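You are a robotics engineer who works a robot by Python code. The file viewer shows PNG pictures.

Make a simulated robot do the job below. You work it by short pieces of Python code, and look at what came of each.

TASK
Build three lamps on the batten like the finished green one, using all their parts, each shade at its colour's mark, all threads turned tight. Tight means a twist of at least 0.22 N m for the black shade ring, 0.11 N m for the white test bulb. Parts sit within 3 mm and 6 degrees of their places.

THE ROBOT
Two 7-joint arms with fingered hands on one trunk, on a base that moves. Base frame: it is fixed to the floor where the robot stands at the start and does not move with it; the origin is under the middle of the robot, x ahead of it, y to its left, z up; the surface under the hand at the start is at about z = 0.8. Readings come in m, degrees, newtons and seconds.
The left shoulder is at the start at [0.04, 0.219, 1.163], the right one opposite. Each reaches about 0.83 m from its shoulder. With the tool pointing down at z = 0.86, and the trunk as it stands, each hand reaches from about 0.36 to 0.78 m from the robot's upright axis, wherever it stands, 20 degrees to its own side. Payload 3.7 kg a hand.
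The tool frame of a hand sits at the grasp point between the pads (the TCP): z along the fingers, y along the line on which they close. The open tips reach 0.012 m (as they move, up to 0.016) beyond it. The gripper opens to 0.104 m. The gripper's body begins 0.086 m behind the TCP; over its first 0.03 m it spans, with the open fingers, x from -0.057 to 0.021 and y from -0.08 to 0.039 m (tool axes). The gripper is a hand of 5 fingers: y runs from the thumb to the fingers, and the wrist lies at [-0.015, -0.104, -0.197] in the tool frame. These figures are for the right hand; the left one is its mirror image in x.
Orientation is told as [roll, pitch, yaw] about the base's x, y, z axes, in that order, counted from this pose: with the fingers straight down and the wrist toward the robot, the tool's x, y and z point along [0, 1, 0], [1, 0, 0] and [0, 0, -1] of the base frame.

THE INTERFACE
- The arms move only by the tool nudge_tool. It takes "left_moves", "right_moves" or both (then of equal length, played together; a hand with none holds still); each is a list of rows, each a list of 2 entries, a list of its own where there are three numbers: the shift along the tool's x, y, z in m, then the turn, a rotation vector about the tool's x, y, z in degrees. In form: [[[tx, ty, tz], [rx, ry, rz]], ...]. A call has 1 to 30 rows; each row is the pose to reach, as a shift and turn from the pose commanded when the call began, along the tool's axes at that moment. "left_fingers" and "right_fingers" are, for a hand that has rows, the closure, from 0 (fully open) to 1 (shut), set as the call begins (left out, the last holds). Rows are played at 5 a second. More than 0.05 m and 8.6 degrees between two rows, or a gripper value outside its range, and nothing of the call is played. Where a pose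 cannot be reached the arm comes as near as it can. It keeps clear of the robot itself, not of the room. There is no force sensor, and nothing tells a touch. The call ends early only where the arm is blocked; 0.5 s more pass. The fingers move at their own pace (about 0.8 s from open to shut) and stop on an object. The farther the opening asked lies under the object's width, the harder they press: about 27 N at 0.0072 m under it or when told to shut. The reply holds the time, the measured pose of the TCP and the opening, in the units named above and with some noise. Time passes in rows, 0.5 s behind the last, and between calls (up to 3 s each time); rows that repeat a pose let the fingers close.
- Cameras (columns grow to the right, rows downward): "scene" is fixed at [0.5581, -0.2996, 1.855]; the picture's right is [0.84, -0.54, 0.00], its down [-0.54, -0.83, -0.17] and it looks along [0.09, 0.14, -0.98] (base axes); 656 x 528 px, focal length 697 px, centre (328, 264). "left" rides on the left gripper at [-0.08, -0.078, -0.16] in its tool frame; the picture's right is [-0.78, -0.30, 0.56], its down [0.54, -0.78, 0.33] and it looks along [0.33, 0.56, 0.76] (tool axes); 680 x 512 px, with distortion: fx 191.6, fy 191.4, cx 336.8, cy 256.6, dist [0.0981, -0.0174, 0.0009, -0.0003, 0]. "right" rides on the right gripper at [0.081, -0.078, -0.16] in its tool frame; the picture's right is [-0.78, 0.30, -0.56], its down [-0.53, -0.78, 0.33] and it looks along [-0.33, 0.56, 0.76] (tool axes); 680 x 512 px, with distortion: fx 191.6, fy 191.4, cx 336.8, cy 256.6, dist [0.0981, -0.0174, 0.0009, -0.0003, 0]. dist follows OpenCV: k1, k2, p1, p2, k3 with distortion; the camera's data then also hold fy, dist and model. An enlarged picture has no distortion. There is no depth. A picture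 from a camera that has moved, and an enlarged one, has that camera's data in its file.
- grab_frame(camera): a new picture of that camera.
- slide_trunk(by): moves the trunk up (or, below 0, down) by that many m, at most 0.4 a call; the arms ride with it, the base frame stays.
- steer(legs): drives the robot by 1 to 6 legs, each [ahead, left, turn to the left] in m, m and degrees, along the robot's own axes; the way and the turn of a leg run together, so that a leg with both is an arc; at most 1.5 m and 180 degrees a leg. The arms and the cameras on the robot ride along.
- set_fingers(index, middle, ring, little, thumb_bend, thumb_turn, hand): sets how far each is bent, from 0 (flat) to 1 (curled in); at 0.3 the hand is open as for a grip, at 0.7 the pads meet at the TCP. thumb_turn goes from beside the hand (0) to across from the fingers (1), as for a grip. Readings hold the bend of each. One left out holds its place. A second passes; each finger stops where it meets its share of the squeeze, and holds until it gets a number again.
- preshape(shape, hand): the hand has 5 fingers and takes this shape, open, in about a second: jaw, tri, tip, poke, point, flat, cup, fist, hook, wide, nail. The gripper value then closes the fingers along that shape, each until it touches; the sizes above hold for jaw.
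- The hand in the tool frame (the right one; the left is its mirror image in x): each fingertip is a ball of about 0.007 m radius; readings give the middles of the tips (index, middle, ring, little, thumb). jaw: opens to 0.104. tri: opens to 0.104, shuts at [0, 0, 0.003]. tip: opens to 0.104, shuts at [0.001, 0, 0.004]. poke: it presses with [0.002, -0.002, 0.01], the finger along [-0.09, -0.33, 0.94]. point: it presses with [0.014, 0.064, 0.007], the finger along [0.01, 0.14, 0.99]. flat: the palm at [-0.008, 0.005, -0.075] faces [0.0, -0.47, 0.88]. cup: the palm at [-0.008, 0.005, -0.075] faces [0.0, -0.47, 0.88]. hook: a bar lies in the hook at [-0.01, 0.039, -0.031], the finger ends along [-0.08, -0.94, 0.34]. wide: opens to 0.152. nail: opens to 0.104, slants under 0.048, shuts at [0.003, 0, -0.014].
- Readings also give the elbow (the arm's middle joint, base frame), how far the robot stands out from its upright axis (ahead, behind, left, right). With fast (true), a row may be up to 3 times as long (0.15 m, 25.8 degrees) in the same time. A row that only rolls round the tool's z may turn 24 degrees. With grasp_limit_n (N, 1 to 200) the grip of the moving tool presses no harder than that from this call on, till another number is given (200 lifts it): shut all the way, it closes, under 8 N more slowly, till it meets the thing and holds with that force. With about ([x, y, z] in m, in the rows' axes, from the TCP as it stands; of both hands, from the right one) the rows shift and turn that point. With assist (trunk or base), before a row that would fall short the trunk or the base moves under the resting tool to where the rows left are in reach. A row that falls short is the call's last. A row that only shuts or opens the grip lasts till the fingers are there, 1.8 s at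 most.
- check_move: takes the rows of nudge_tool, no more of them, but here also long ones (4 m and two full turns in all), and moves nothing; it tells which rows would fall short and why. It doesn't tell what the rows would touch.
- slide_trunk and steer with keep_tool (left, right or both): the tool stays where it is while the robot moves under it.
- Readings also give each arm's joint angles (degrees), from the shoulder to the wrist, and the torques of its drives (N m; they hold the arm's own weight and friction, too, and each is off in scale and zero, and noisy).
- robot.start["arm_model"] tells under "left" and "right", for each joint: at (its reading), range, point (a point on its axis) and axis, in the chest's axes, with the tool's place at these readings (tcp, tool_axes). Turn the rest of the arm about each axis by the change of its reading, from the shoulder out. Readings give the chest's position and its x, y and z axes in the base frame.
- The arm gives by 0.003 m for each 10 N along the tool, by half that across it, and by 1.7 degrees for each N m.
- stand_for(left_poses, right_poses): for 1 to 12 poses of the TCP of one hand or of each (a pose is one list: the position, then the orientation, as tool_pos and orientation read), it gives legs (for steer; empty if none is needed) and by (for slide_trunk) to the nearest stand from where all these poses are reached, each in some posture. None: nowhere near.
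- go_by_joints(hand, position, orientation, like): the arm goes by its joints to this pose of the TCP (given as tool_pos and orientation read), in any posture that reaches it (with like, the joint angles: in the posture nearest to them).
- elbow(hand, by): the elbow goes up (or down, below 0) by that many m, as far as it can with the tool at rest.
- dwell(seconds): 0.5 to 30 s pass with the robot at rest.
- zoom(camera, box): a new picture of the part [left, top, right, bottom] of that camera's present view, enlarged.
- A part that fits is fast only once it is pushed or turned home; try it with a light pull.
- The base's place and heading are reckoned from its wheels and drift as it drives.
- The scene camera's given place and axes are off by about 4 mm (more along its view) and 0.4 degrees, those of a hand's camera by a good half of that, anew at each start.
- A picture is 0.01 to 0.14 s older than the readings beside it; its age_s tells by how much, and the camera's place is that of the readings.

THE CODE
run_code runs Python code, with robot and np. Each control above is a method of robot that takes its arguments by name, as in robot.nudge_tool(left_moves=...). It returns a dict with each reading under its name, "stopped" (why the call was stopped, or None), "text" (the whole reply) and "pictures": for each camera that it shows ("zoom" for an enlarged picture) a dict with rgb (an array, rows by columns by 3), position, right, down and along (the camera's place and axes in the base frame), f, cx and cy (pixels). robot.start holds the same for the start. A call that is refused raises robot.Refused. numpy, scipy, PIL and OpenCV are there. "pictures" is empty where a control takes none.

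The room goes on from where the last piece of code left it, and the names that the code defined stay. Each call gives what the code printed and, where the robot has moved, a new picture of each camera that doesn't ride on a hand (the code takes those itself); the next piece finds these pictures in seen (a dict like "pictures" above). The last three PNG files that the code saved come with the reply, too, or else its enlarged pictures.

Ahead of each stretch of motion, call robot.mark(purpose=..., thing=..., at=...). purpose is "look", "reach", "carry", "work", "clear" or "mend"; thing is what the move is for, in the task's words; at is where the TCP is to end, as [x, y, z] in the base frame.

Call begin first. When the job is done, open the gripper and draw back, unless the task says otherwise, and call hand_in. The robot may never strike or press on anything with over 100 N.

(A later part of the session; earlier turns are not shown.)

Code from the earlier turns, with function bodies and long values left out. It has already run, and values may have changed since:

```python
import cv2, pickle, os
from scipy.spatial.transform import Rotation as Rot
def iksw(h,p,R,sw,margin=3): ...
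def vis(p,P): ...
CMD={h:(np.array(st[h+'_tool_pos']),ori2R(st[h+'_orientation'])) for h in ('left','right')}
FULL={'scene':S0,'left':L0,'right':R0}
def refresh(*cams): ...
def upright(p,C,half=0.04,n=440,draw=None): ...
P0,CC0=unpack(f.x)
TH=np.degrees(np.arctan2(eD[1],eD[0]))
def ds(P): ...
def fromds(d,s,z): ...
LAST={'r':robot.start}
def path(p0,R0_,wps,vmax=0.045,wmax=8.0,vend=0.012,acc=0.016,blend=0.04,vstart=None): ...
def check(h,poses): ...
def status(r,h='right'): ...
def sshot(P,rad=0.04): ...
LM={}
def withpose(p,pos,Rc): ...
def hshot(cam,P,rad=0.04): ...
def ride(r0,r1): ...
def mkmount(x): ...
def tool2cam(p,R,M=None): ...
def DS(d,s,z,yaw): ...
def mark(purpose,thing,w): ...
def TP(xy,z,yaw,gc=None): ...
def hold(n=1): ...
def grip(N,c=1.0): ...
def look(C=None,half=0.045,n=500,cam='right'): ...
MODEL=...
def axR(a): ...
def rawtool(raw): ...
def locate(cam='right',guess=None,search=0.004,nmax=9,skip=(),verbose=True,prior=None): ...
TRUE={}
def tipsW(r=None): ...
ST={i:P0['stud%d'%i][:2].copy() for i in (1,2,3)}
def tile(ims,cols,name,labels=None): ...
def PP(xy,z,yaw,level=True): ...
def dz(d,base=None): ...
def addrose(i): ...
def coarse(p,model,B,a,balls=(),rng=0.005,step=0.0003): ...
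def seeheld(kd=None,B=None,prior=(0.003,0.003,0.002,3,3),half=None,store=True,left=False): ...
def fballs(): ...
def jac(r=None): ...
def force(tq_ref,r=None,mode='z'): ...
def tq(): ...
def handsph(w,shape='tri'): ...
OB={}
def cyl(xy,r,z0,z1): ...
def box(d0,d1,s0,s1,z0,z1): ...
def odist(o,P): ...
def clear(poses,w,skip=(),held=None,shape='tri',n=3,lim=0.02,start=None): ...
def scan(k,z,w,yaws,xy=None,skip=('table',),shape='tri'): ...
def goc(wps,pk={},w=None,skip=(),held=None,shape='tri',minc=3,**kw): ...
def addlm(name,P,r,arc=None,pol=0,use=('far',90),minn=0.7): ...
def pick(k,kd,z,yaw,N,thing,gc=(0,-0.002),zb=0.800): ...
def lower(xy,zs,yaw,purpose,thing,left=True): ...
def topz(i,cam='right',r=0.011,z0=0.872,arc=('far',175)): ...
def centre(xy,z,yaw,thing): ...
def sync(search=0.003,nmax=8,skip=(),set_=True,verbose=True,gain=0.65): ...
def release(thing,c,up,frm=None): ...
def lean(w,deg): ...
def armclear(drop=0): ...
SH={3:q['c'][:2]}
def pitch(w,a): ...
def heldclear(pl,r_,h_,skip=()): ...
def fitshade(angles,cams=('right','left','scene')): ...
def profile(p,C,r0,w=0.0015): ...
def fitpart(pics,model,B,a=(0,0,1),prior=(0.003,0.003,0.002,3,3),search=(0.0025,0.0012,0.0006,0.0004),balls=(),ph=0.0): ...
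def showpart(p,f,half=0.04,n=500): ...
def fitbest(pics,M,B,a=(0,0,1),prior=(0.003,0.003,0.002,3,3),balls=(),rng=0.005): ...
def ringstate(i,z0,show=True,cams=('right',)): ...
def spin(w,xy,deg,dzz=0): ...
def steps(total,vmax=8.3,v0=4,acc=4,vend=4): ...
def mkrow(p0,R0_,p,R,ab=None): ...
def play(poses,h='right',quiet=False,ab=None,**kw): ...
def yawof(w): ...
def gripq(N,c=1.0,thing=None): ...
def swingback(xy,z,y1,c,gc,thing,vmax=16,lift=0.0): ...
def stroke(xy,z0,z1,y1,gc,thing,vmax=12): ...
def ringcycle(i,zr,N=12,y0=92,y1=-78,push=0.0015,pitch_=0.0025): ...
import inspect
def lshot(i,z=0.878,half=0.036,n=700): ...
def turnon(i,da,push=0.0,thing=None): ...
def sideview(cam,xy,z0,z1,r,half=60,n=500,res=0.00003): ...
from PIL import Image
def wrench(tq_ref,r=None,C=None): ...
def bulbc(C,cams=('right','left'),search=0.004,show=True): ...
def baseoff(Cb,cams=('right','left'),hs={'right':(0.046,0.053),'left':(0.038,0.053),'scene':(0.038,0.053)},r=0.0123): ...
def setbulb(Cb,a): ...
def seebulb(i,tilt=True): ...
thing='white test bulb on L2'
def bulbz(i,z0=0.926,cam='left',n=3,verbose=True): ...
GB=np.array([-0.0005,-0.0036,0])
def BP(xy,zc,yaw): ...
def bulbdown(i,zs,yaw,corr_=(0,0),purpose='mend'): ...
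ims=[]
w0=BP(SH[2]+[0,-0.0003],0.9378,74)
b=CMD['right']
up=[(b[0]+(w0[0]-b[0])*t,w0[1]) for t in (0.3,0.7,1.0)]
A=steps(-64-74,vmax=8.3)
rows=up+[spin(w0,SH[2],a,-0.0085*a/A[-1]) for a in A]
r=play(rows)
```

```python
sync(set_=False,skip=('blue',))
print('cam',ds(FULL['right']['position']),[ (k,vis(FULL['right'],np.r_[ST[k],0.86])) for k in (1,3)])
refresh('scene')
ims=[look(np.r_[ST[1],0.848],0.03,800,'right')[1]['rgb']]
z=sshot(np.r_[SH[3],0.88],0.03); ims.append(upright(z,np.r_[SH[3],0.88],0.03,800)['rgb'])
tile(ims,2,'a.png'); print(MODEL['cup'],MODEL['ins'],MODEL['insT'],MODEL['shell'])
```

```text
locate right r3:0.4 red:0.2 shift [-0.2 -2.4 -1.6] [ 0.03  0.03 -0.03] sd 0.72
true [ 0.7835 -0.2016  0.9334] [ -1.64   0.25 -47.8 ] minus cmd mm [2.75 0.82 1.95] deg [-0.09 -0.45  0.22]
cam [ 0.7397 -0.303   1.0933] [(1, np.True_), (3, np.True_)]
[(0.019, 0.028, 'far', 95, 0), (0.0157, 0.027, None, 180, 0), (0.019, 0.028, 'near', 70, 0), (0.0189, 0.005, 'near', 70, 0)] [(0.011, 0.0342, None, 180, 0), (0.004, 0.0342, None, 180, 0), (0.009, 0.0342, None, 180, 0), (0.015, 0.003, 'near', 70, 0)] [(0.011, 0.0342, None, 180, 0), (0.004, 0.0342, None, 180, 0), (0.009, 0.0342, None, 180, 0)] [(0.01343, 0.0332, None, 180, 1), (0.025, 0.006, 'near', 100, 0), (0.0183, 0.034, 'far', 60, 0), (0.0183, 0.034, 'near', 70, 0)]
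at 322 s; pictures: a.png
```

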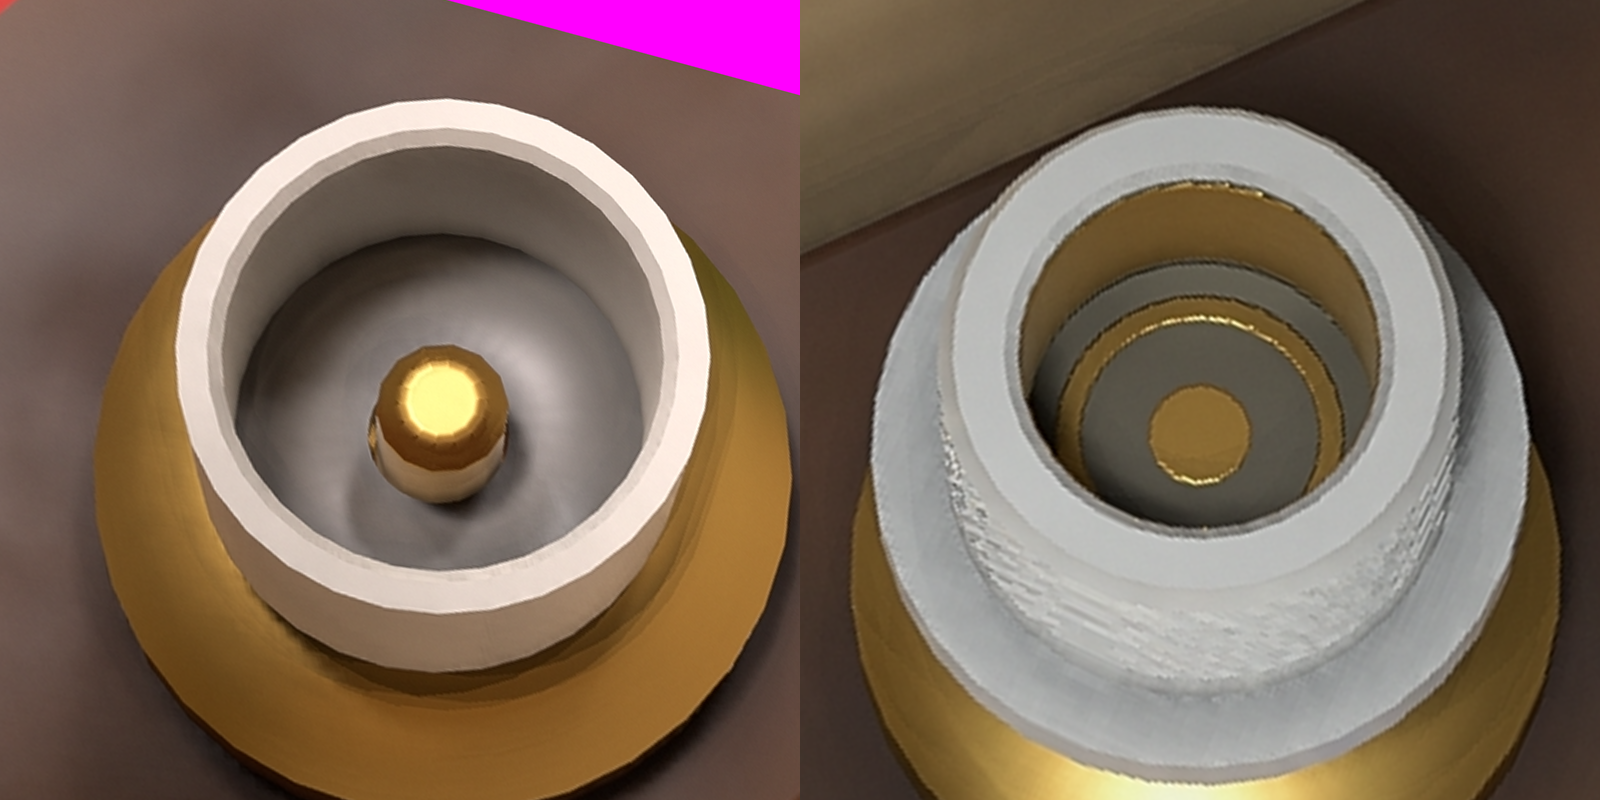

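```python
b=CMD['right']; A=steps(74-yawof(b),vmax=8.3); rows=[spin(b,SH[2],a,0.031*a/A[-1]) for a in A]
print(check('right',rows),clear(rows,0.045,skip=('L2','table'),lim=0.04))
mark('mend',thing,rows[-1]); play(rows); sync(skip=('blue','r3','s3','r1'))
Cb,a,ims=seebulb(2); setbulb(Cb,a)
w=BP(SH[2],0.9505,74); mark('mend',thing,w); play([BP(SH[2],0.956,74),w],quiet=True); sync(skip=('blue','r3','s3','r1'))
Cb,a,ims=seebulb(2); setbulb(Cb,a)
tile([look(Cb-[0,0,0.04],0.04,600)[1]['rgb'],look(Cb-[0,0,0.04],0.045,600,'left')[1]['rgb']],2,'a.png')
```

```text
every row is in reach {'shelf': 23}
t=326.0 right pos [ 0.7761 -0.1985  0.964 ] ori [-1.9  0.9 90. ] err mm [ 0.5 -1.2  1.6] deg [-0.29  0.01  0.01] open 0.0352 q [90.1, 62.1, -90.1, 78.2, 121.1, -70.3, -64.2] chest z 1.1614 
locate right lab2:0.2 lab3:0.3 shellA:0.6 lab1:0.3 pbulb:0.3 labP:0.5 insA:0.1 shift [-0.5 -1.8 -1.5] [ 0.   -0.06 -0.03] sd 0.25
true [ 0.7758 -0.197   0.9622] [-1.86  0.81 90.25] minus cmd mm [ 0.21  0.36 -0.25] deg [-0.2   0.05  0.27]
right rms 0.00004 n 27; left rms 0.00007 n 30; centre [ 0.7771 -0.2006  0.9598] gap mm [np.float64(0.1), np.float64(0.1)]
right off 0.50 mm r 0.0128; left off 1.25 mm r 0.0122; tilt deg [0.8  1.42] cond 1.1
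centre off mm [-0.11  0.23] base off [-0.81 -1.01]
centre in tool mm [-1.18 -3.66  2.44] axis in tool [-2.66  0.6 ]
locate right lab2:0.1 shellA:0.6 lab1:0.3 pbulb:0.1 labP:0.4 insA:0.2 shift [-0.4 -1.   1.8] [ 0.05 -0.11  0.1 ] sd 0.4
true [ 0.7757 -0.1967  0.9516] [-2.76 -0.7  89.96] minus cmd mm [-0.27  0.5  -1.29] deg [ 0.1  -0.1  -0.04]
right rms 0.00008 n 33; left rms 0.00006 n 28; centre [ 0.777  -0.2003  0.9493] gap mm [np.float64(0.21), np.float64(0.21)]
right off 0.05 mm r 0.0128; left off -0.20 mm r 0.0123; tilt deg [-0.23 -0.12] cond 1.1
centre off mm [-0.27  0.6 ] base off [-0.07  0.71]
centre in tool mm [-1.19 -3.56  2.34] axis in tool [-2.53  0.57]
at 327 s; pictures: scene, a.png
```

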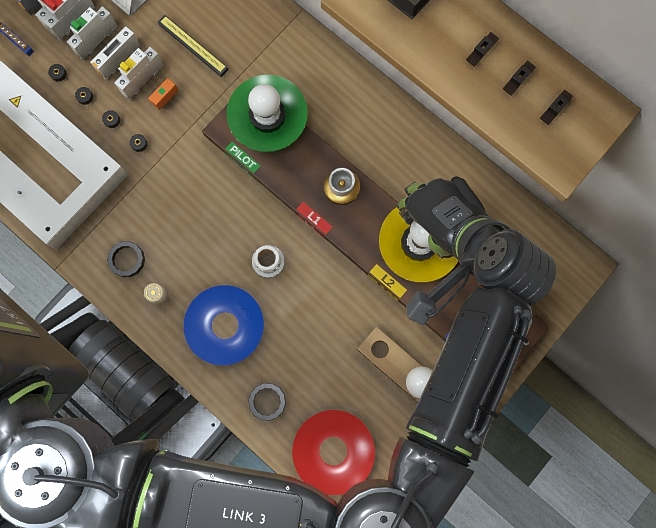

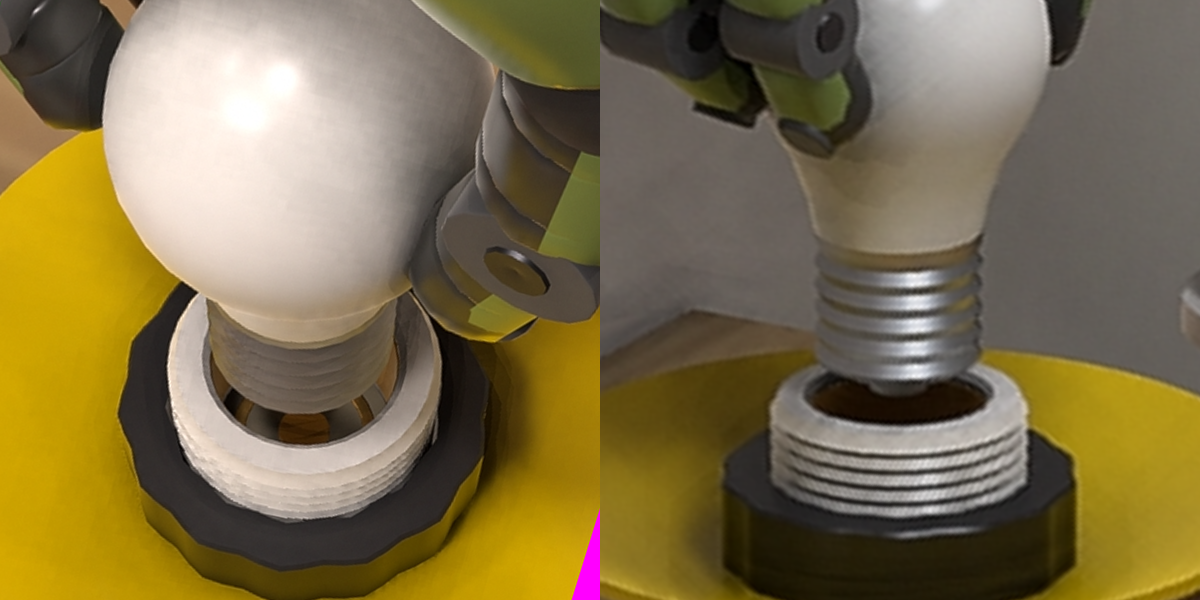

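```python
def Fz(tq_ref,r=None):
    r=r or LAST['r']; J=jac(r); d=np.array(r['right_joint torques'])-tq_ref; w=1/np.array([.5,.5,.3,.3,.15,.12,.08]); A=-J[2]*w; return (A@(d*w))/(A@A)
import io,contextlib
def quiet(f,*a,**k):
    with contextlib.redirect_stdout(io.StringIO()): return f(*a,**k)
t0=tq(); cor=np.array([0.0001,-0.0003]); mark('mend',thing,BP(SH[2],0.928,74)); LOG=[]
for zc in np.arange(0.9478,0.9275,-0.0022):
    play([BP(SH[2]+cor,zc,74)],quiet=True)
    quiet(sync,set_=False,skip=('blue','r3','s3','r1')); Cb,_,_=quiet(seebulb,2,tilt=False); p,R=TRUE['p']; F=Fz(t0); off=Cb[:2]-SH[2]
    print('asked %.4f is %.4f lag %.1f Fz %.1f'%(zc,Cb[2],(Cb[2]-zc)*1000,F),'off',np.round(off*1000,2),'in tool',np.round(R.T@(Cb-p)*1000,1)); cor=cor-0.5*off
    if F>1.8 and Cb[2]-zc>0.001: break
tile([look(Cb-[0,0,0.03],0.04,600)[1]['rgb'],look(Cb-[0,0,0.03],0.045,600,'left')[1]['rgb']],2,'a.png')
```

```text
asked 0.9478 is 0.9480 lag 0.2 Fz 0.0 off [-0.04  0.02] in tool [-1.3 -3.5  2.4]
asked 0.9456 is 0.9451 lag -0.5 Fz 0.1 off [-0.04 -0.64] in tool [-1.  -3.6  2.4]
asked 0.9434 is 0.9432 lag -0.2 Fz -0.2 off [ 0.67 -0.34] in tool [-1.  -3.6  2.3]
asked 0.9412 is 0.9407 lag -0.5 Fz 0.1 off [ 0.73 -0.95] in tool [-1.7 -3.6  2.6]
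asked 0.9390 is 0.9388 lag -0.2 Fz 0.1 off [ 0.4  -0.34] in tool [-1.7 -3.6  2.6]
asked 0.9368 is 0.9368 lag -0.0 Fz -0.0 off [ 0.9  -0.04] in tool [-1.7 -3.7  2.6]
asked 0.9346 is 0.9343 lag -0.3 Fz 0.3 off [-0.09  0.56] in tool [-1.5 -3.7  2.3]
asked 0.9324 is 0.9323 lag -0.1 Fz -0.0 off [-0.37 -0.12] in tool [-1.7 -3.6  2.7]
asked 0.9302 is 0.9308 lag 0.6 Fz 0.3 off [-0.48  0.46] in tool [-1.6 -3.6  2.5]
asked 0.9280 is 0.9283 lag 0.3 Fz 0.3 off [-0.16  0.24] in tool [-1.6 -3.7  2.5]
at 333 s; pictures: scene, a.png
```

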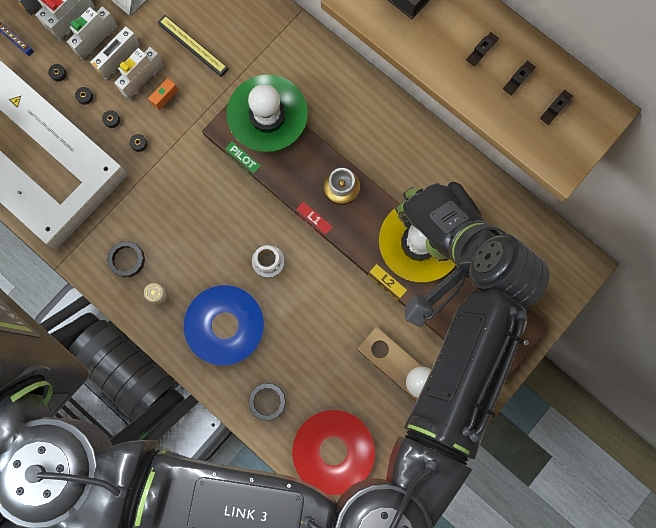

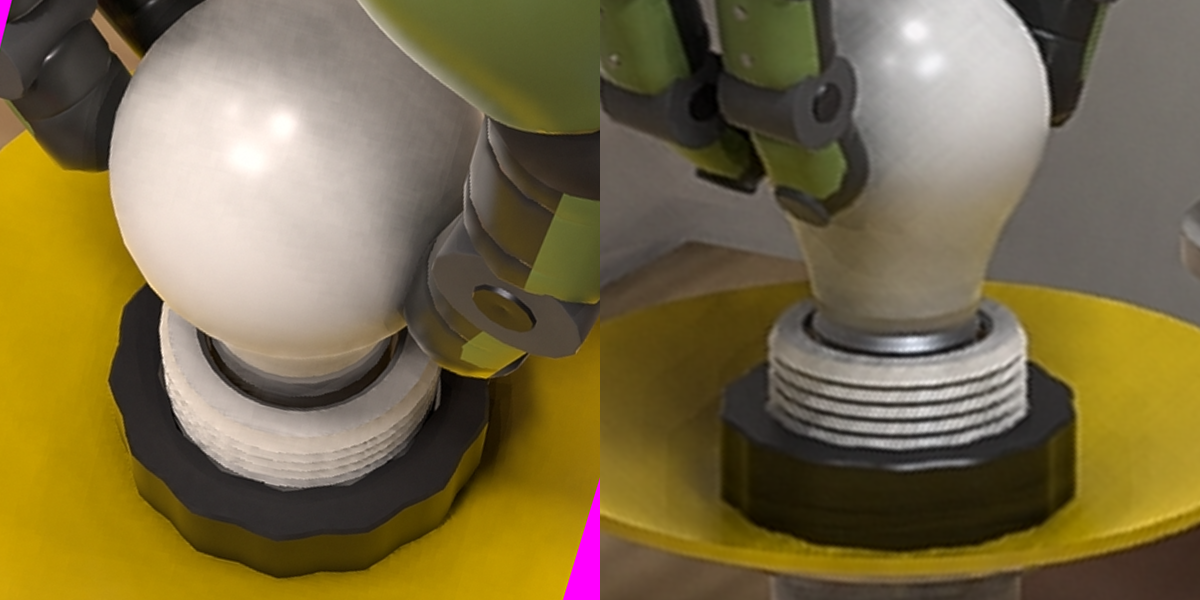

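```python
w0=BP(SH[2]+cor,0.9200,74); mark('work',thing,w0)
A=steps(-64-74,vmax=8.3); rows=[BP(SH[2]+cor,z,74) for z in (0.925,0.922)]+[spin(w0,SH[2],a,-0.001*a/A[-1]) for a in A]
mark('work',thing,rows[-1]); r=play(rows); print(r['right_fingertips'],tq()); bulbz(2,z0=0.9245,n=1)
TB=np.array([15.61,0.81,5.31,-1.46,-1.4,-0.88,0.18]); wrench(TB)
def bulbcycle(i,zc,N=10,push=0.004,y0=74,y1=-64,drop=0.001):
    thing='white test bulb on L%d'%i
    swingback(SH[i],zc+0.002,y0,0.42,GB,thing,lift=0); quiet(sync,skip=('blue','r3','s3','r1'))
    Cb=bulbc(np.r_[SH[i],zc]); p,R=TRUE['p']; print('free: off',np.round((Cb[:2]-SH[i])*1000,2),'in tool',R.T@(Cb-p)); z0=bulbz(i,zc,n=1)
    gripq(N,thing=thing); z=CMD['right'][0][2]
    r=stroke(SH[i],z-push,z-push-drop,y1,None,thing); print(r['right_fingertips'],tq()); z1=bulbz(i,zc,n=1); wrench(TB); return z0,z1
bulbcycle(2,0.9242)
tile([look(np.r_[SH[2],0.9],0.04,600)[1]['rgb'],look(np.r_[SH[2],0.9],0.045,600,'left')[1]['rgb']],2,'a.png')
```

```text
t=336.9 right pos [ 0.7823 -0.2012  0.9256] ori [ -2.4  -1.  -48. ] err mm [1.1 1.2 4.3] deg [-0.23 -0.38  0.  ] open 0.035 q [89.2, 49.8, -97.0, 99.1, 54.2, -99.6, 112.0] chest z 1.1657 
[[0.009, 0.0218, 0.0042], [-0.0089, 0.0227, 0.0031], [-0.0247, -0.0044, -0.0663], [-0.0368, -0.0048, -0.07], [-0.0009, -0.0284, 0.0033]] [11.87 -0.24  3.84 -0.98  0.05 -0.32  0.14]
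L2 bulb z 0.92424 +-0.00000 lateral 0.74 mm rms 0.04
hand exerts F [-0.4  2.6 -6.9] M [ 0.17  0.19 -0.15] sd Mz 0.16
right rms 0.00005 n 34; left rms 0.00009 n 35; centre [ 0.778  -0.2003  0.9239] gap mm [np.float64(0.18), np.float64(0.18)]
free: off [0.79 0.55] in tool [-0.0018 -0.0027  0.0034]
L2 bulb z 0.92405 +-0.00000 lateral 1.10 mm rms 0.08
t=344.7 right pos [ 0.7799 -0.2036  0.9236] ori [  0.3  -0.1 -48.4] err mm [-0.2 -0.8  1.7] deg [ 0.17 -0.22 -0.39] open 0.0367 q [91.3, 51.4, -99.7, 101.1, 55.2, -96.8, 114.7] chest z 1.1632 
[[0.0096, 0.0222, 0.0047], [-0.0092, 0.0245, 0.0043], [-0.0246, -0.0052, -0.0655], [-0.0372, -0.0067, -0.0708], [0.0007, -0.0271, 0.0026]] [13.67  0.18  4.28 -1.41 -0.57 -0.73  0.01]
L2 bulb z 0.92482 +-0.00000 lateral -1.96 mm rms 0.05
hand exerts F [-0.2  0.7 -3.6] M [ 0.08  0.23 -0.  ] sd Mz 0.16
at 345 s; pictures: scene, a.png
```

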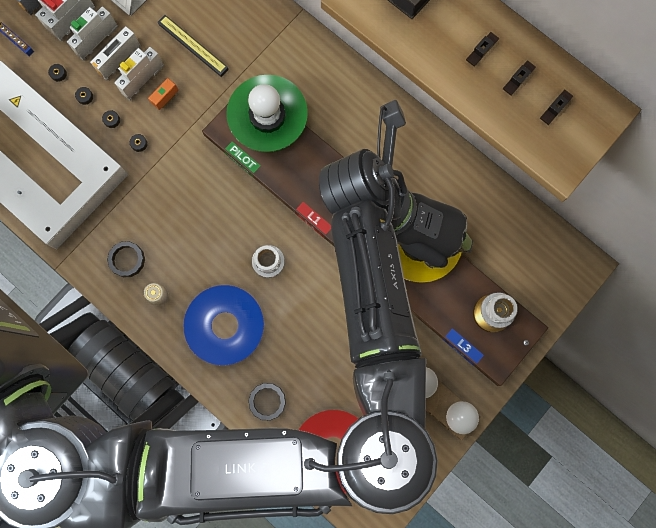

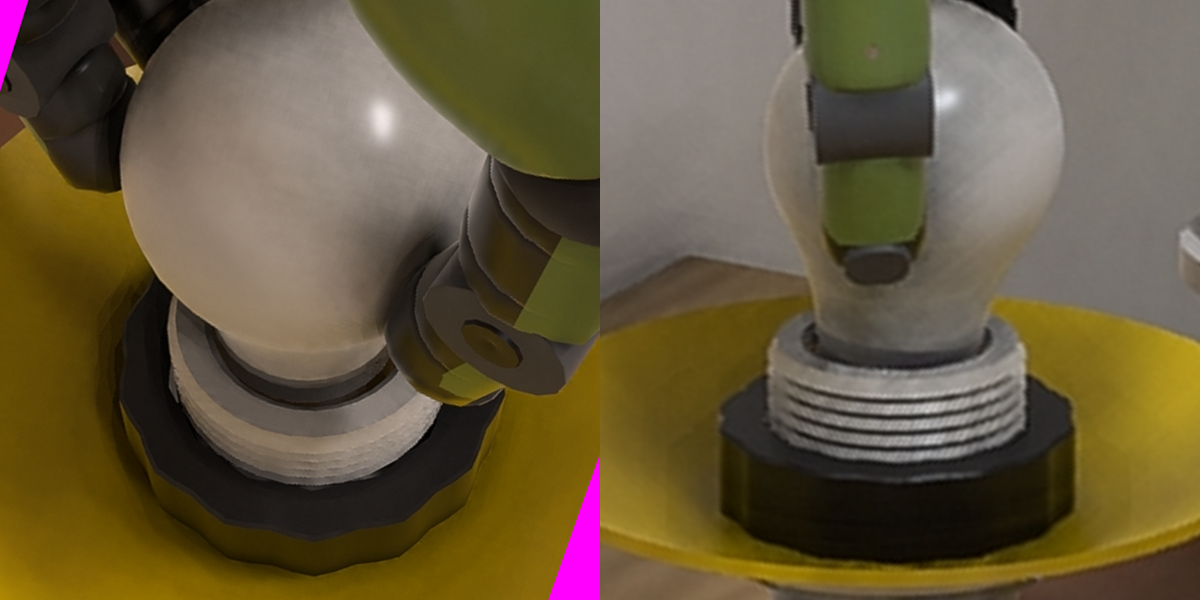

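```python
bulbcycle(2,0.9242,push=0.005)
tile([look(np.r_[SH[2],0.9],0.04,600)[1]['rgb'],look(np.r_[SH[2],0.9],0.045,600,'left')[1]['rgb']],2,'a.png')
```

```text
right rms 0.00007 n 36; left rms 0.00007 n 41; centre [ 0.7779 -0.2054  0.9241] gap mm [np.float64(0.21), np.float64(0.21)]
free: off [ 0.7  -4.51] in tool [-0.0001 -0.0086  0.0019]
L2 bulb z 0.92536 +-0.00000 lateral -2.59 mm rms 0.08
t=352.8 right pos [ 0.7797 -0.205   0.9221] ori [  0.3  -0.4 -48.3] err mm [-0.  -1.1  2. ] deg [-0.07 -0.44 -0.28] open 0.035 q [92.3, 51.5, -101.3, 101.5, 55.6, -96.2, 115.4] chest z 1.1632 
[[0.0087, 0.0228, 0.0043], [-0.0095, 0.0225, 0.003], [-0.0259, -0.004, -0.0664], [-0.0371, -0.0059, -0.0709], [0.0009, -0.0265, 0.0024]] [14.07  0.14  5.04 -1.39 -0.93 -0.59  0.22]
L2 bulb z 0.92459 +-0.00000 lateral -0.43 mm rms 0.07
hand exerts F [ 0.7  1.3 -2.6] M [ 0.04  0.11 -0.13] sd Mz 0.16
at 353 s; pictures: scene, a.png
```

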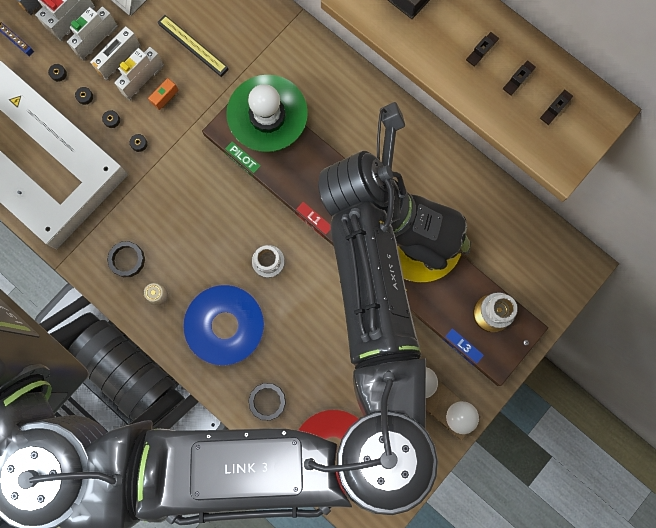

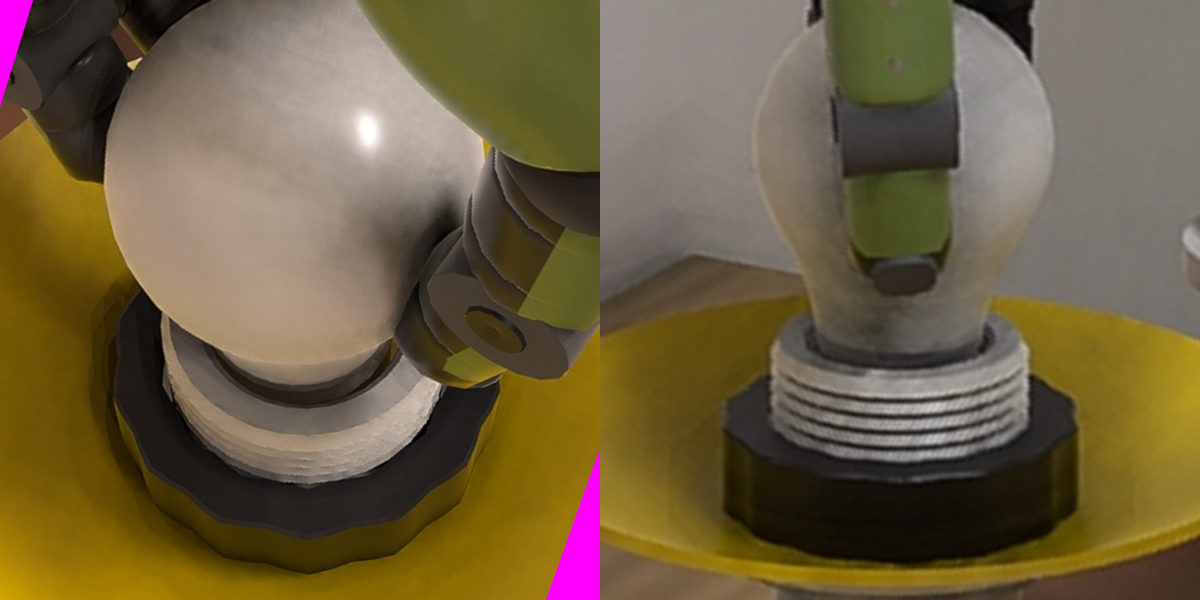

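```python
C=np.r_[SH[2],0.875]; I0=upright(hshot('left',C,0.075),C,0.07,900)['rgb']
v=SH[2]-FULL['left']['position'][:2]; v/=np.linalg.norm(v); u=np.array([v[1],-v[0],0])
b=dz(0.004); t0=tq(); rows=[(b[0]+u*s_,b[1]) for s_ in (0.002,0.0045,0.0065)]; mark('mend',thing,rows[-1]); play(rows); wrench(TB)
bulbz(2,0.9245,n=1)
I1=upright(hshot('left',C,0.075),C,0.07,900)['rgb']
tile([I1,np.clip(128+2*(I1.astype(int)-I0),0,255).astype(np.uint8)],2,'a.png')
```

```text
t=353.7 right pos [ 0.7757 -0.2065  0.9241] ori [  0.4  -0.2 -48.2] err mm [0.5 2.1 0. ] deg [ 0.14 -0.38 -0.18] open 0.0347 q [92.6, 52.6, -101.1, 102.9, 55.6, -96.5, 115.2] chest z 1.162 
hand exerts F [-2.9 -2.   0.5] M [0.16 0.13 0.05] sd Mz 0.16
L2 bulb z 0.92783 +-0.00000 lateral -4.06 mm rms 0.12
at 354 s; pictures: scene, a.png
```

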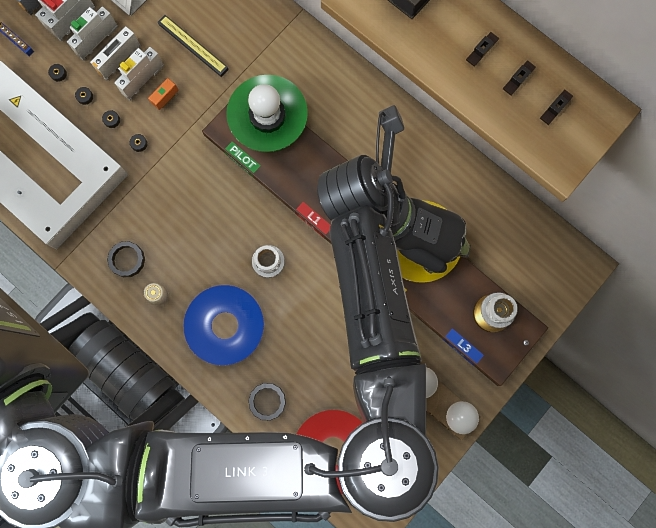

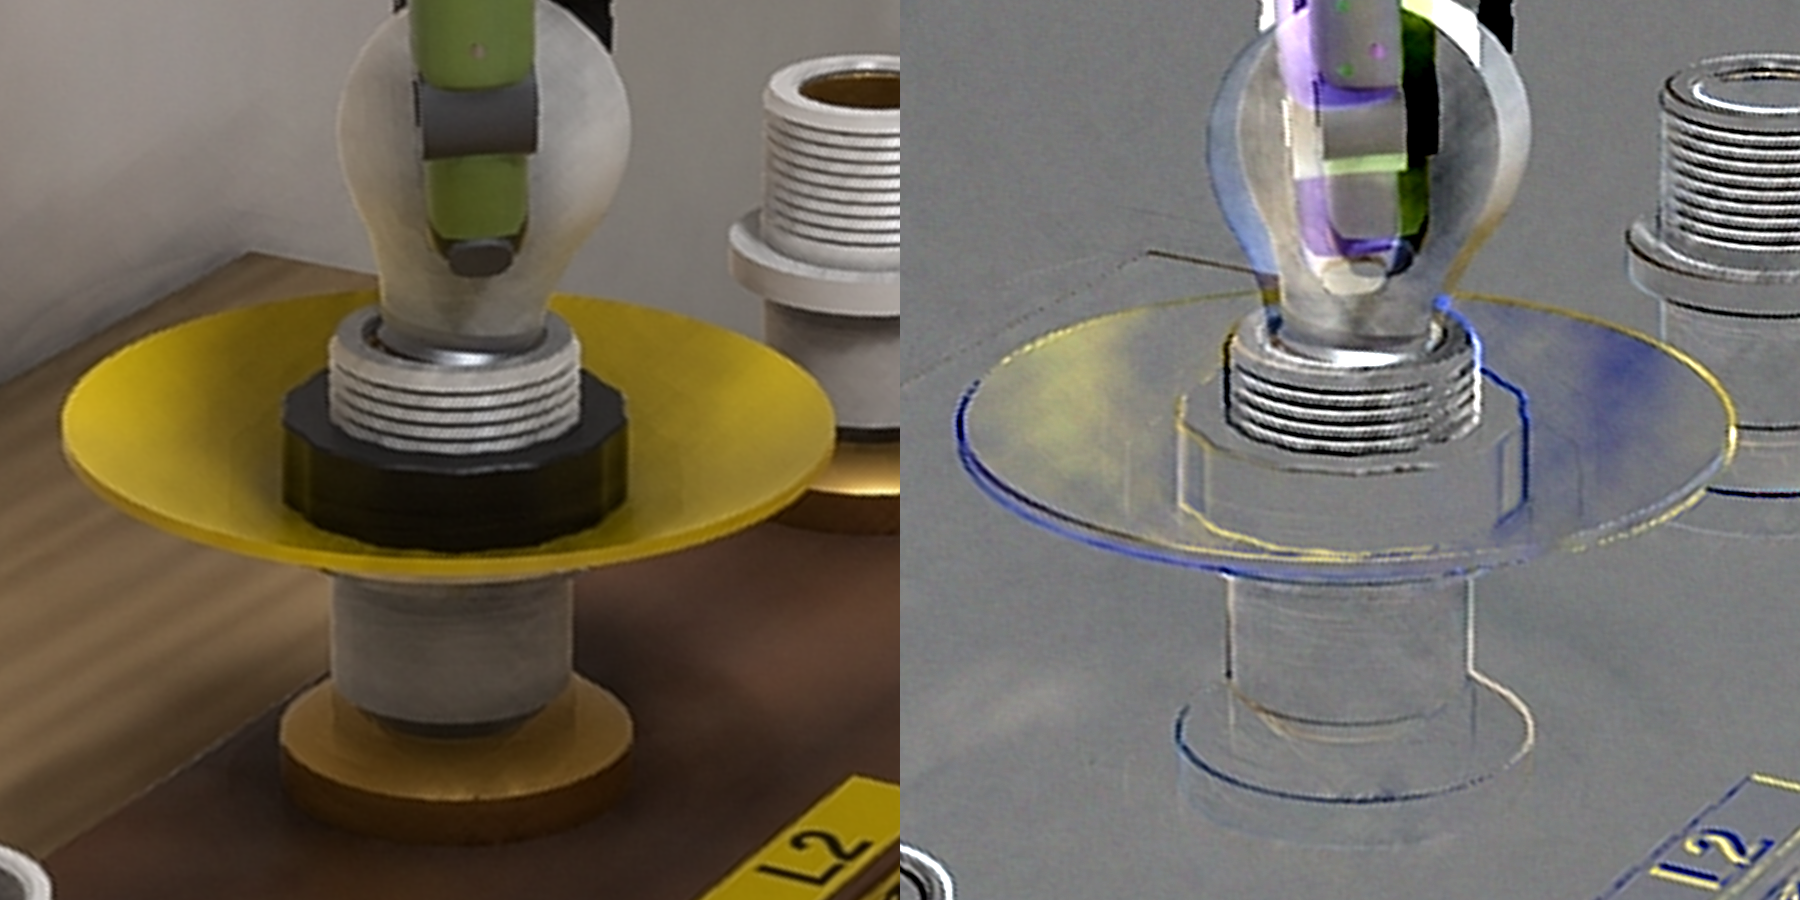

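```python
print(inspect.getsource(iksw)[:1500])
def margin(stand,pose,cz=1.163,sw=(40,60,80)):
    d0,s0,hd=stand; B=fromds(d0,s0,cz); Rz=Rot.from_euler('z',-(TH+hd),degrees=True).as_matrix(); p,R=pose
    o=iksw('right',Rz@(p-B),Rz@R,list(sw))
    if o is None: return -99
    return int(max(max([m for q,m in zip(o[0][i],o[1][i]) if q[1]<100 and q[5]<0]+[-99]) for i in range(len(sw))))
for stand in [(0.18,-0.08,0),(0.12,-0.12,0),(0.10,-0.15,0),(0.10,-0.20,0),(0.13,-0.18,0)]:
    print('stand',stand)
    for k,xy,z,ys in [('blue',P0['blue'],0.807,(-30,0,20,45,70)),('red',P0['red'],0.807,(-30,0,20,45,70)),('ringA',P0['ringA'],0.814,(0,30,60,90,120)),('ringB',P0['ringB'],0.814,(-30,0,30,60,90)),('insA',P0['insA'],0.8325,(0,30,60,90,120)),('shellA',P0['shellA'],0.818,(0,30,60,90)),('bulb2',P0['bulb2'],0.86,(-20,0,20,40)),('bulb3',P0['bulb3'],0.86,(-20,0,20,40,60)),
        ('L1',ST[1],0.885,(-78,-40,0,40,92)),('L2',ST[2],0.885,(-78,-40,0,40,92)),('L3',ST[3],0.885,(-78,-40,0,40,92,120)),('L3 hi',ST[3],0.965,(-64,0,74))]:
        print('  ',k,{y:margin(stand,TP(xy,z,y)) for y in ys})
```

```text
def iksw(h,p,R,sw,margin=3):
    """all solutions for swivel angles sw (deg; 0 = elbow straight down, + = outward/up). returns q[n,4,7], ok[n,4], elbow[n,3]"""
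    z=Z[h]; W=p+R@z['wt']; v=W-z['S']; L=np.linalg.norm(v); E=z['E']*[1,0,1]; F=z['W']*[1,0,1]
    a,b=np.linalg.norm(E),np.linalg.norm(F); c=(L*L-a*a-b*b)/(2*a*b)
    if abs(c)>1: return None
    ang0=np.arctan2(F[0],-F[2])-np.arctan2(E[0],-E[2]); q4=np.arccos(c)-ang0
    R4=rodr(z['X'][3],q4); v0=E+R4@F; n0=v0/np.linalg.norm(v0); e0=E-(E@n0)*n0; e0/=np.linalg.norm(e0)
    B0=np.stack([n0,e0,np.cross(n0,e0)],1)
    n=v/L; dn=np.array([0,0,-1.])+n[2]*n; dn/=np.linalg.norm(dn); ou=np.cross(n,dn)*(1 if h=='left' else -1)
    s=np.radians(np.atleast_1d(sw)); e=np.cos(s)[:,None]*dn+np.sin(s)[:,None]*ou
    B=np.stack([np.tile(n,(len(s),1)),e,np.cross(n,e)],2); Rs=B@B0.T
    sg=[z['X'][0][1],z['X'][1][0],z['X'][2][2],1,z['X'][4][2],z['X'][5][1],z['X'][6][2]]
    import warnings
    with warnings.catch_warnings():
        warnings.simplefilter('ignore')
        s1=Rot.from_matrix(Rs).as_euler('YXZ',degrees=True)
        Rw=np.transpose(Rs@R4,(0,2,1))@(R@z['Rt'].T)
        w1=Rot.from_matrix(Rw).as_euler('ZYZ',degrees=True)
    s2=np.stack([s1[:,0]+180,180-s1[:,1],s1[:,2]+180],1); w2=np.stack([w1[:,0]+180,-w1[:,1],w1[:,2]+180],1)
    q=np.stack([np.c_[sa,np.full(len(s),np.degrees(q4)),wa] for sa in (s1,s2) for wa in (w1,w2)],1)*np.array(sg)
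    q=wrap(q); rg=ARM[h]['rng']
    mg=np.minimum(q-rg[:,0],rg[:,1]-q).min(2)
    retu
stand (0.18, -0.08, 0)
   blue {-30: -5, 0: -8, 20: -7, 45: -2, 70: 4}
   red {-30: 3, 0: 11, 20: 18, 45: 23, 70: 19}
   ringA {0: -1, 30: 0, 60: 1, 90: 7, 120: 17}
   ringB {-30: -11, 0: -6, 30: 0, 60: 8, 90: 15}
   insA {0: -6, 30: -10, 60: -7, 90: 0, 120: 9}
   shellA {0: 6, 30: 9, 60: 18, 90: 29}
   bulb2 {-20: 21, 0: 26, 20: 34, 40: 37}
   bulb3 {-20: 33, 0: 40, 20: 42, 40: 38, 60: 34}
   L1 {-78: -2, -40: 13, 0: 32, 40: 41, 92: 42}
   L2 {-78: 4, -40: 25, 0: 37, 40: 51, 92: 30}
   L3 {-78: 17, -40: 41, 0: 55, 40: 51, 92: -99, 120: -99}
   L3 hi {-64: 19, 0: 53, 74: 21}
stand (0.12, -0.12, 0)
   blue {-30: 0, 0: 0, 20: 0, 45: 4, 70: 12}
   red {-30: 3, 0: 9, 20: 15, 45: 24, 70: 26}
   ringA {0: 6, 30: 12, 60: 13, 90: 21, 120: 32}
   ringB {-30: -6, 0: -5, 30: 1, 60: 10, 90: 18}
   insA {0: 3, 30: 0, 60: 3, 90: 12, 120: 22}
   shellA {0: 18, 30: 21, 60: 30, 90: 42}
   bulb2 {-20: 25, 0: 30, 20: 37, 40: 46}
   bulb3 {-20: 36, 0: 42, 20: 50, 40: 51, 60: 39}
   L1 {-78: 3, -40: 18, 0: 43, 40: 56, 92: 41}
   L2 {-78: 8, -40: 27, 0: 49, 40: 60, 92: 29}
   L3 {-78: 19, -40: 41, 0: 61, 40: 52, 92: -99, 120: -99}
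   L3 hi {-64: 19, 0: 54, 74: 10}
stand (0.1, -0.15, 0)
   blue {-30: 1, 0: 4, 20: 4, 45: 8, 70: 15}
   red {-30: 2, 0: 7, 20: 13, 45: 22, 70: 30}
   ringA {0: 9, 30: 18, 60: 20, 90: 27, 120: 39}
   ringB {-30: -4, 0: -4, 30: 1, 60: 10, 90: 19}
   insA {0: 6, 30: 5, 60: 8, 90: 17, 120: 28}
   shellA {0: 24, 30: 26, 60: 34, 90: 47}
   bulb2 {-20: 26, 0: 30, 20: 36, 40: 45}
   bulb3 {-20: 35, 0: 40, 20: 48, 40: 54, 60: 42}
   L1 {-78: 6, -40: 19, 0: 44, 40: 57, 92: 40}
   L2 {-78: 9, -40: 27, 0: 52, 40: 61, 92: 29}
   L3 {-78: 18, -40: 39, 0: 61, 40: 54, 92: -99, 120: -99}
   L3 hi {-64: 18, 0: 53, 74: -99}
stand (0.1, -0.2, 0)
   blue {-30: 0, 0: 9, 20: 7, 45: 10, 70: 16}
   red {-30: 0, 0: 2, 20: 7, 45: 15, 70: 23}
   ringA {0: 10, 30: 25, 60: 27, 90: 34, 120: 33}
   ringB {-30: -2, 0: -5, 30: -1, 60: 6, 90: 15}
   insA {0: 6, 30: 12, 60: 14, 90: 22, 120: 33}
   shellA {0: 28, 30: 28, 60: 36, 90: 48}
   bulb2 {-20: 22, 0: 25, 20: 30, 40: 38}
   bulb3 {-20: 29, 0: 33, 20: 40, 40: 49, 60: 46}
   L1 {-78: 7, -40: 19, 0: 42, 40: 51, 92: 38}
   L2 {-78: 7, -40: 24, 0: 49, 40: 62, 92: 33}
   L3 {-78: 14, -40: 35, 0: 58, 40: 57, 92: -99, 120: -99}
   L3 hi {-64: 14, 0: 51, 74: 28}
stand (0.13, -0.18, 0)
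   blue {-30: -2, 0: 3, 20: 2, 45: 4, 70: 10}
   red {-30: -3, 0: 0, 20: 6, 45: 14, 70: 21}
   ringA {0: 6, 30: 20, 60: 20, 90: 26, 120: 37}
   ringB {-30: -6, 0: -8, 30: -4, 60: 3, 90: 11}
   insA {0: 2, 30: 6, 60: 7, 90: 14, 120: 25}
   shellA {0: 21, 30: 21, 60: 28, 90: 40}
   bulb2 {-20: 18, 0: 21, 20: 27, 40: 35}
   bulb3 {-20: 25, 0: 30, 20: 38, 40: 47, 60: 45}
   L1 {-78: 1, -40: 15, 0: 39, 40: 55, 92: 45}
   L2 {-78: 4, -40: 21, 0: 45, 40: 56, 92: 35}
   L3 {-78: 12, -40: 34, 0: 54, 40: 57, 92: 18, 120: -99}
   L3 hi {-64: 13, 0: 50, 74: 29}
at 354 s; pictures: none, as the robot has not moved
```

```python
def score(stand,cz=1.163):
    m={}
    for k,z,ys in [('blue',0.807,(45,70,90)),('red',0.807,(45,70,90)),('ringA',0.814,(60,90,110)),('ringB',0.814,(60,90,110)),('insA',0.8325,(60,90,110)),('bulb2',0.86,(20,40))]:
        m[k]=max(min(margin(stand,TP(P0[k],z,y),cz),margin(stand,TP(P0[k],z+0.04,y),cz)) for y in ys)
    m['L1-']=margin(stand,TP(ST[1],0.885,-70),cz); m['L1+']=margin(stand,TP(ST[1],0.885,92),cz); m['L3+']=margin(stand,TP(ST[3],0.895,88),cz); m['L3-']=margin(stand,TP(ST[3],0.885,-78),cz); m['L3b']=margin(stand,TP(ST[3],0.965,74),cz)
    return min(m.values()),m
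res=[]
for d0 in (0.09,0.11,0.13):
    for s0 in (-0.14,-0.17,-0.20,-0.23):
        for hd in (0,):
            res.append((score((d0,s0,hd)),(d0,s0,hd)))
for r_ in sorted(res,key=lambda x:-x[0][0])[:8]: print(r_)
```

```text
((8, {'blue': 18, 'red': 20, 'ringA': 32, 'ringB': 15, 'insA': 28, 'bulb2': 31, 'L1-': 8, 'L1+': 37, 'L3+': 26, 'L3-': 11, 'L3b': 33}), (0.11, -0.23, 0))
((7, {'blue': 17, 'red': 24, 'ringA': 35, 'ringB': 16, 'insA': 24, 'bulb2': 34, 'L1-': 7, 'L1+': 41, 'L3+': 14, 'L3-': 13, 'L3b': 30}), (0.11, -0.2, 0))
((4, {'blue': 13, 'red': 20, 'ringA': 33, 'ringB': 12, 'insA': 21, 'bulb2': 30, 'L1-': 4, 'L1+': 45, 'L3+': 25, 'L3-': 11, 'L3b': 31}), (0.13, -0.2, 0))
((4, {'blue': 14, 'red': 17, 'ringA': 30, 'ringB': 11, 'insA': 24, 'bulb2': 26, 'L1-': 4, 'L1+': 41, 'L3+': 28, 'L3-': 9, 'L3b': 34}), (0.13, -0.23, 0))
((3, {'blue': 12, 'red': 25, 'ringA': 29, 'ringB': 14, 'insA': 17, 'bulb2': 34, 'L1-': 3, 'L1+': 44, 'L3+': 21, 'L3-': 13, 'L3b': 28}), (0.13, -0.17, 0))
((-99, {'blue': 20, 'red': 33, 'ringA': 33, 'ringB': 24, 'insA': 23, 'bulb2': 47, 'L1-': 9, 'L1+': 37, 'L3+': -99, 'L3-': 21, 'L3b': -99}), (0.09, -0.14, 0))
((-99, {'blue': 20, 'red': 31, 'ringA': 36, 'ringB': 21, 'insA': 25, 'bulb2': 42, 'L1-': 9, 'L1+': 37, 'L3+': -99, 'L3-': 18, 'L3b': -99}), (0.09, -0.17, 0))
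((-99, {'blue': 21, 'red': 27, 'ringA': 35, 'ringB': 20, 'insA': 28, 'bulb2': 38, 'L1-': 10, 'L1+': 35, 'L3+': -99, 'L3-': 16, 'L3b': 27}), (0.09, -0.2, 0))
at 354 s; pictures: none, as the robot has not moved
```

```python
b=CMD['right']; w0=(b[0]-u*0.0065-[0,0,0.002],b[1]); mark('clear',thing,w0)
play([(b[0]-u*0.0035,b[1]),w0],quiet=True)
OB['bulbL2']=[('s',np.r_[SH[2],0.9242],0.027)]
YB=65
pb=ds(np.r_[P0['blue'][:2],0]); pre=DS(pb[0]+0.07,pb[1]+0.13,0.915,YB)
w1=TP(SH[2],0.945,-45,gc=GB); w2=TP(SH[2],0.975,-25,gc=GB); w3=DS(0.60,-0.32,0.975,15)
pl=[w0,w0]+path(*w0,[w1,w2,w3,pre],vstart=0.008,blend=0.025)
print(len(pl),check('right',pl),clear(pl,0.068,skip=('table','L2')))
mark('clear',thing,pre); r0=play(pl,fingers=0.35)
```

```text
21 every row is in reach {'bulbL2': 2}
t=360.6 right pos [0.506  0.0073 0.9119] ori [-0.4  0.  80.5] err mm [ 1.7  2.2 -3.1] deg [-0.06 -0.39 -0.49] open 0.0676 q [90.8, 49.5, -104.0, 139.4, 59.2, -48.9, 35.3] chest z 1.1604
at 361 s; pictures: scene
```

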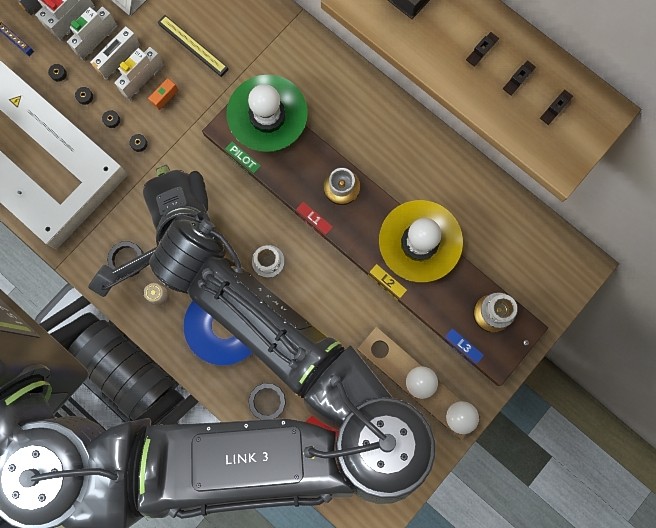

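```python
quiet(sync,set_=True,skip=('blue',))
r0=LAST['r']; mark('reach','blue shade',TP(P0['blue'],0.915,YB,gc=(0,0)))
r=robot.steer(legs=[[-0.07,-0.13,0]]); print(r['stopped'],r['robot x, y, heading'],ds(np.r_[r['robot x, y, heading'][:2],0])); ride(r0,r); LAST['r']=r
r=robot.preshape(shape='wide',hand='right'); LAST['r']=r; status(r); print(r['right_fingertips'],r['right_bend'])
pos,Rc=locate('right',guess=lambda raw:withpose(raw,*tool2cam(*rawtool(raw))),search=0.008,nmax=9,skip=('blue',))
locate('left',search=0.008,skip=('blue',))
Image.fromarray(np.hstack([FULL['right']['rgb'],FULL['left']['rgb']])).save('a.png')
```

```text
None [0.1601, -0.1716, 16.1] [ 0.1067 -0.2091  0.    ]
t=363.5 right pos [ 0.4738 -0.1378  0.9128] ori [-0.2  0.1 80.6] err mm [ 2.5  1.5 -0.4] deg [-0.1  -0.09 -0.43] open 0.1495 q [90.8, 49.5, -104.0, 139.4, 59.1, -48.9, 35.4] chest z 1.1618 
[[0.0066, 0.0814, -0.0145], [-0.0104, 0.0794, -0.0103], [-0.0279, 0.0767, -0.013], [-0.0462, 0.0702, -0.0302], [-0.0001, -0.083, -0.0139]] [0.15, 0.18, 0.18, 0.13, 0.0, 1.0]
locate right insA:0.3 lab2:0.3 pbulb:0.4 shift [ 0.  -1.6 -1.1] [-0.14 -0.11  0.06] sd 1.77
locate left insA:0.3 pbulb:0.2 shellA:0.4 lab1:0.4 red:0.1 shift [ 0.3 -4.9  1.4] [-0.04 -0.05 -0.2 ] sd 0.72
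at 363 s; pictures: scene, a.png
```

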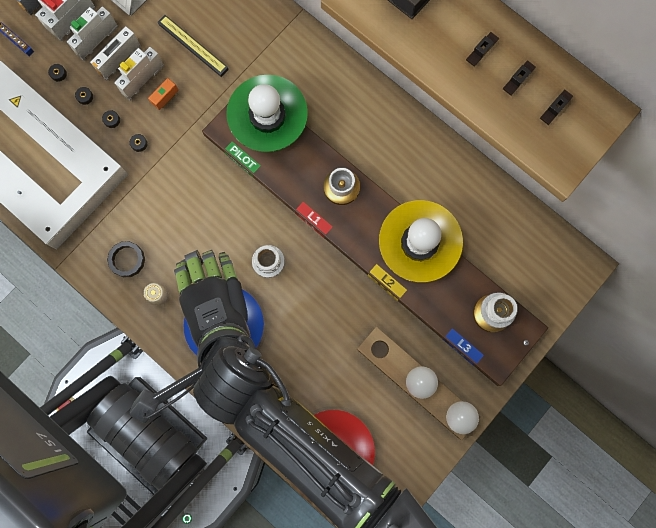

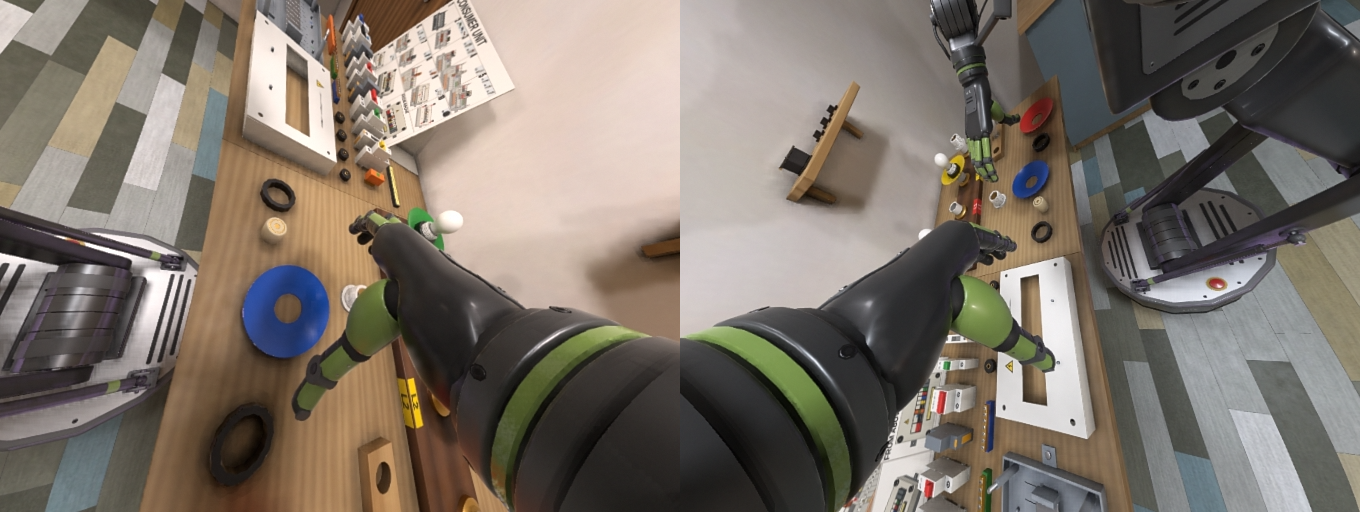

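```python
p,R=sync(skip=())
print(LM['blue'],MODEL['shade'])
C=np.r_[P0['blue'][:2],0.807]
for cams in (('right',),('left',)):
    zs=[hshot(c,C,0.08) for c in cams]; f=fitbest(zs,MODEL['shade'],np.r_[P0['blue'][:2],0.8],prior=(0.003,0.003,0.0003,0.3,0.3),balls=fballs())
    print(cams,f['B'],f['tilt'],f['inl'],f['n'],'vs map',(f['B'][:2]-P0['blue'][:2])*1000)
    if cams[0]=='right': im=showpart(zs[0],f,0.08,700)
tile([im,showpart(zs[0],f,0.08,700)],2,'a.png')
```

```text
locate right blue:0.3 insA:0.3 lab2:0.4 pbulb:0.4 shift [-0.4 -1.7 -0.9] [-0.14 -0.04  0.06] sd 0.41
true [ 0.474  -0.1383  0.912 ] [-0.17  0.1  80.83] minus cmd mm [ 2.75  0.99 -1.21] deg [-0.1  -0.06 -0.2 ]
{'t': 'c', 'P': array([ 0.4728, -0.1392,  0.8147]), 'r': 0.0602, 'pol': 0, 'arc': ('far', 100)} [(0.0602, 0.0147, 'far', 60, 0), (0.0602, 0.0125, 'near', 85, 0), (0.0202, 0.002, 'near', 90, 0), (0.0202, 0.0, 'far', 70, 0)]
('right',) [ 0.4731 -0.1391  0.7996] [0.3767 0.339 ] 1.0 233 vs map [0.2329 0.0878]
('left',) [ 0.4731 -0.1395  0.7998] [ 0.1252 -0.0573] 1.0 233 vs map [ 0.2146 -0.3183]
at 363 s; pictures: a.png
```

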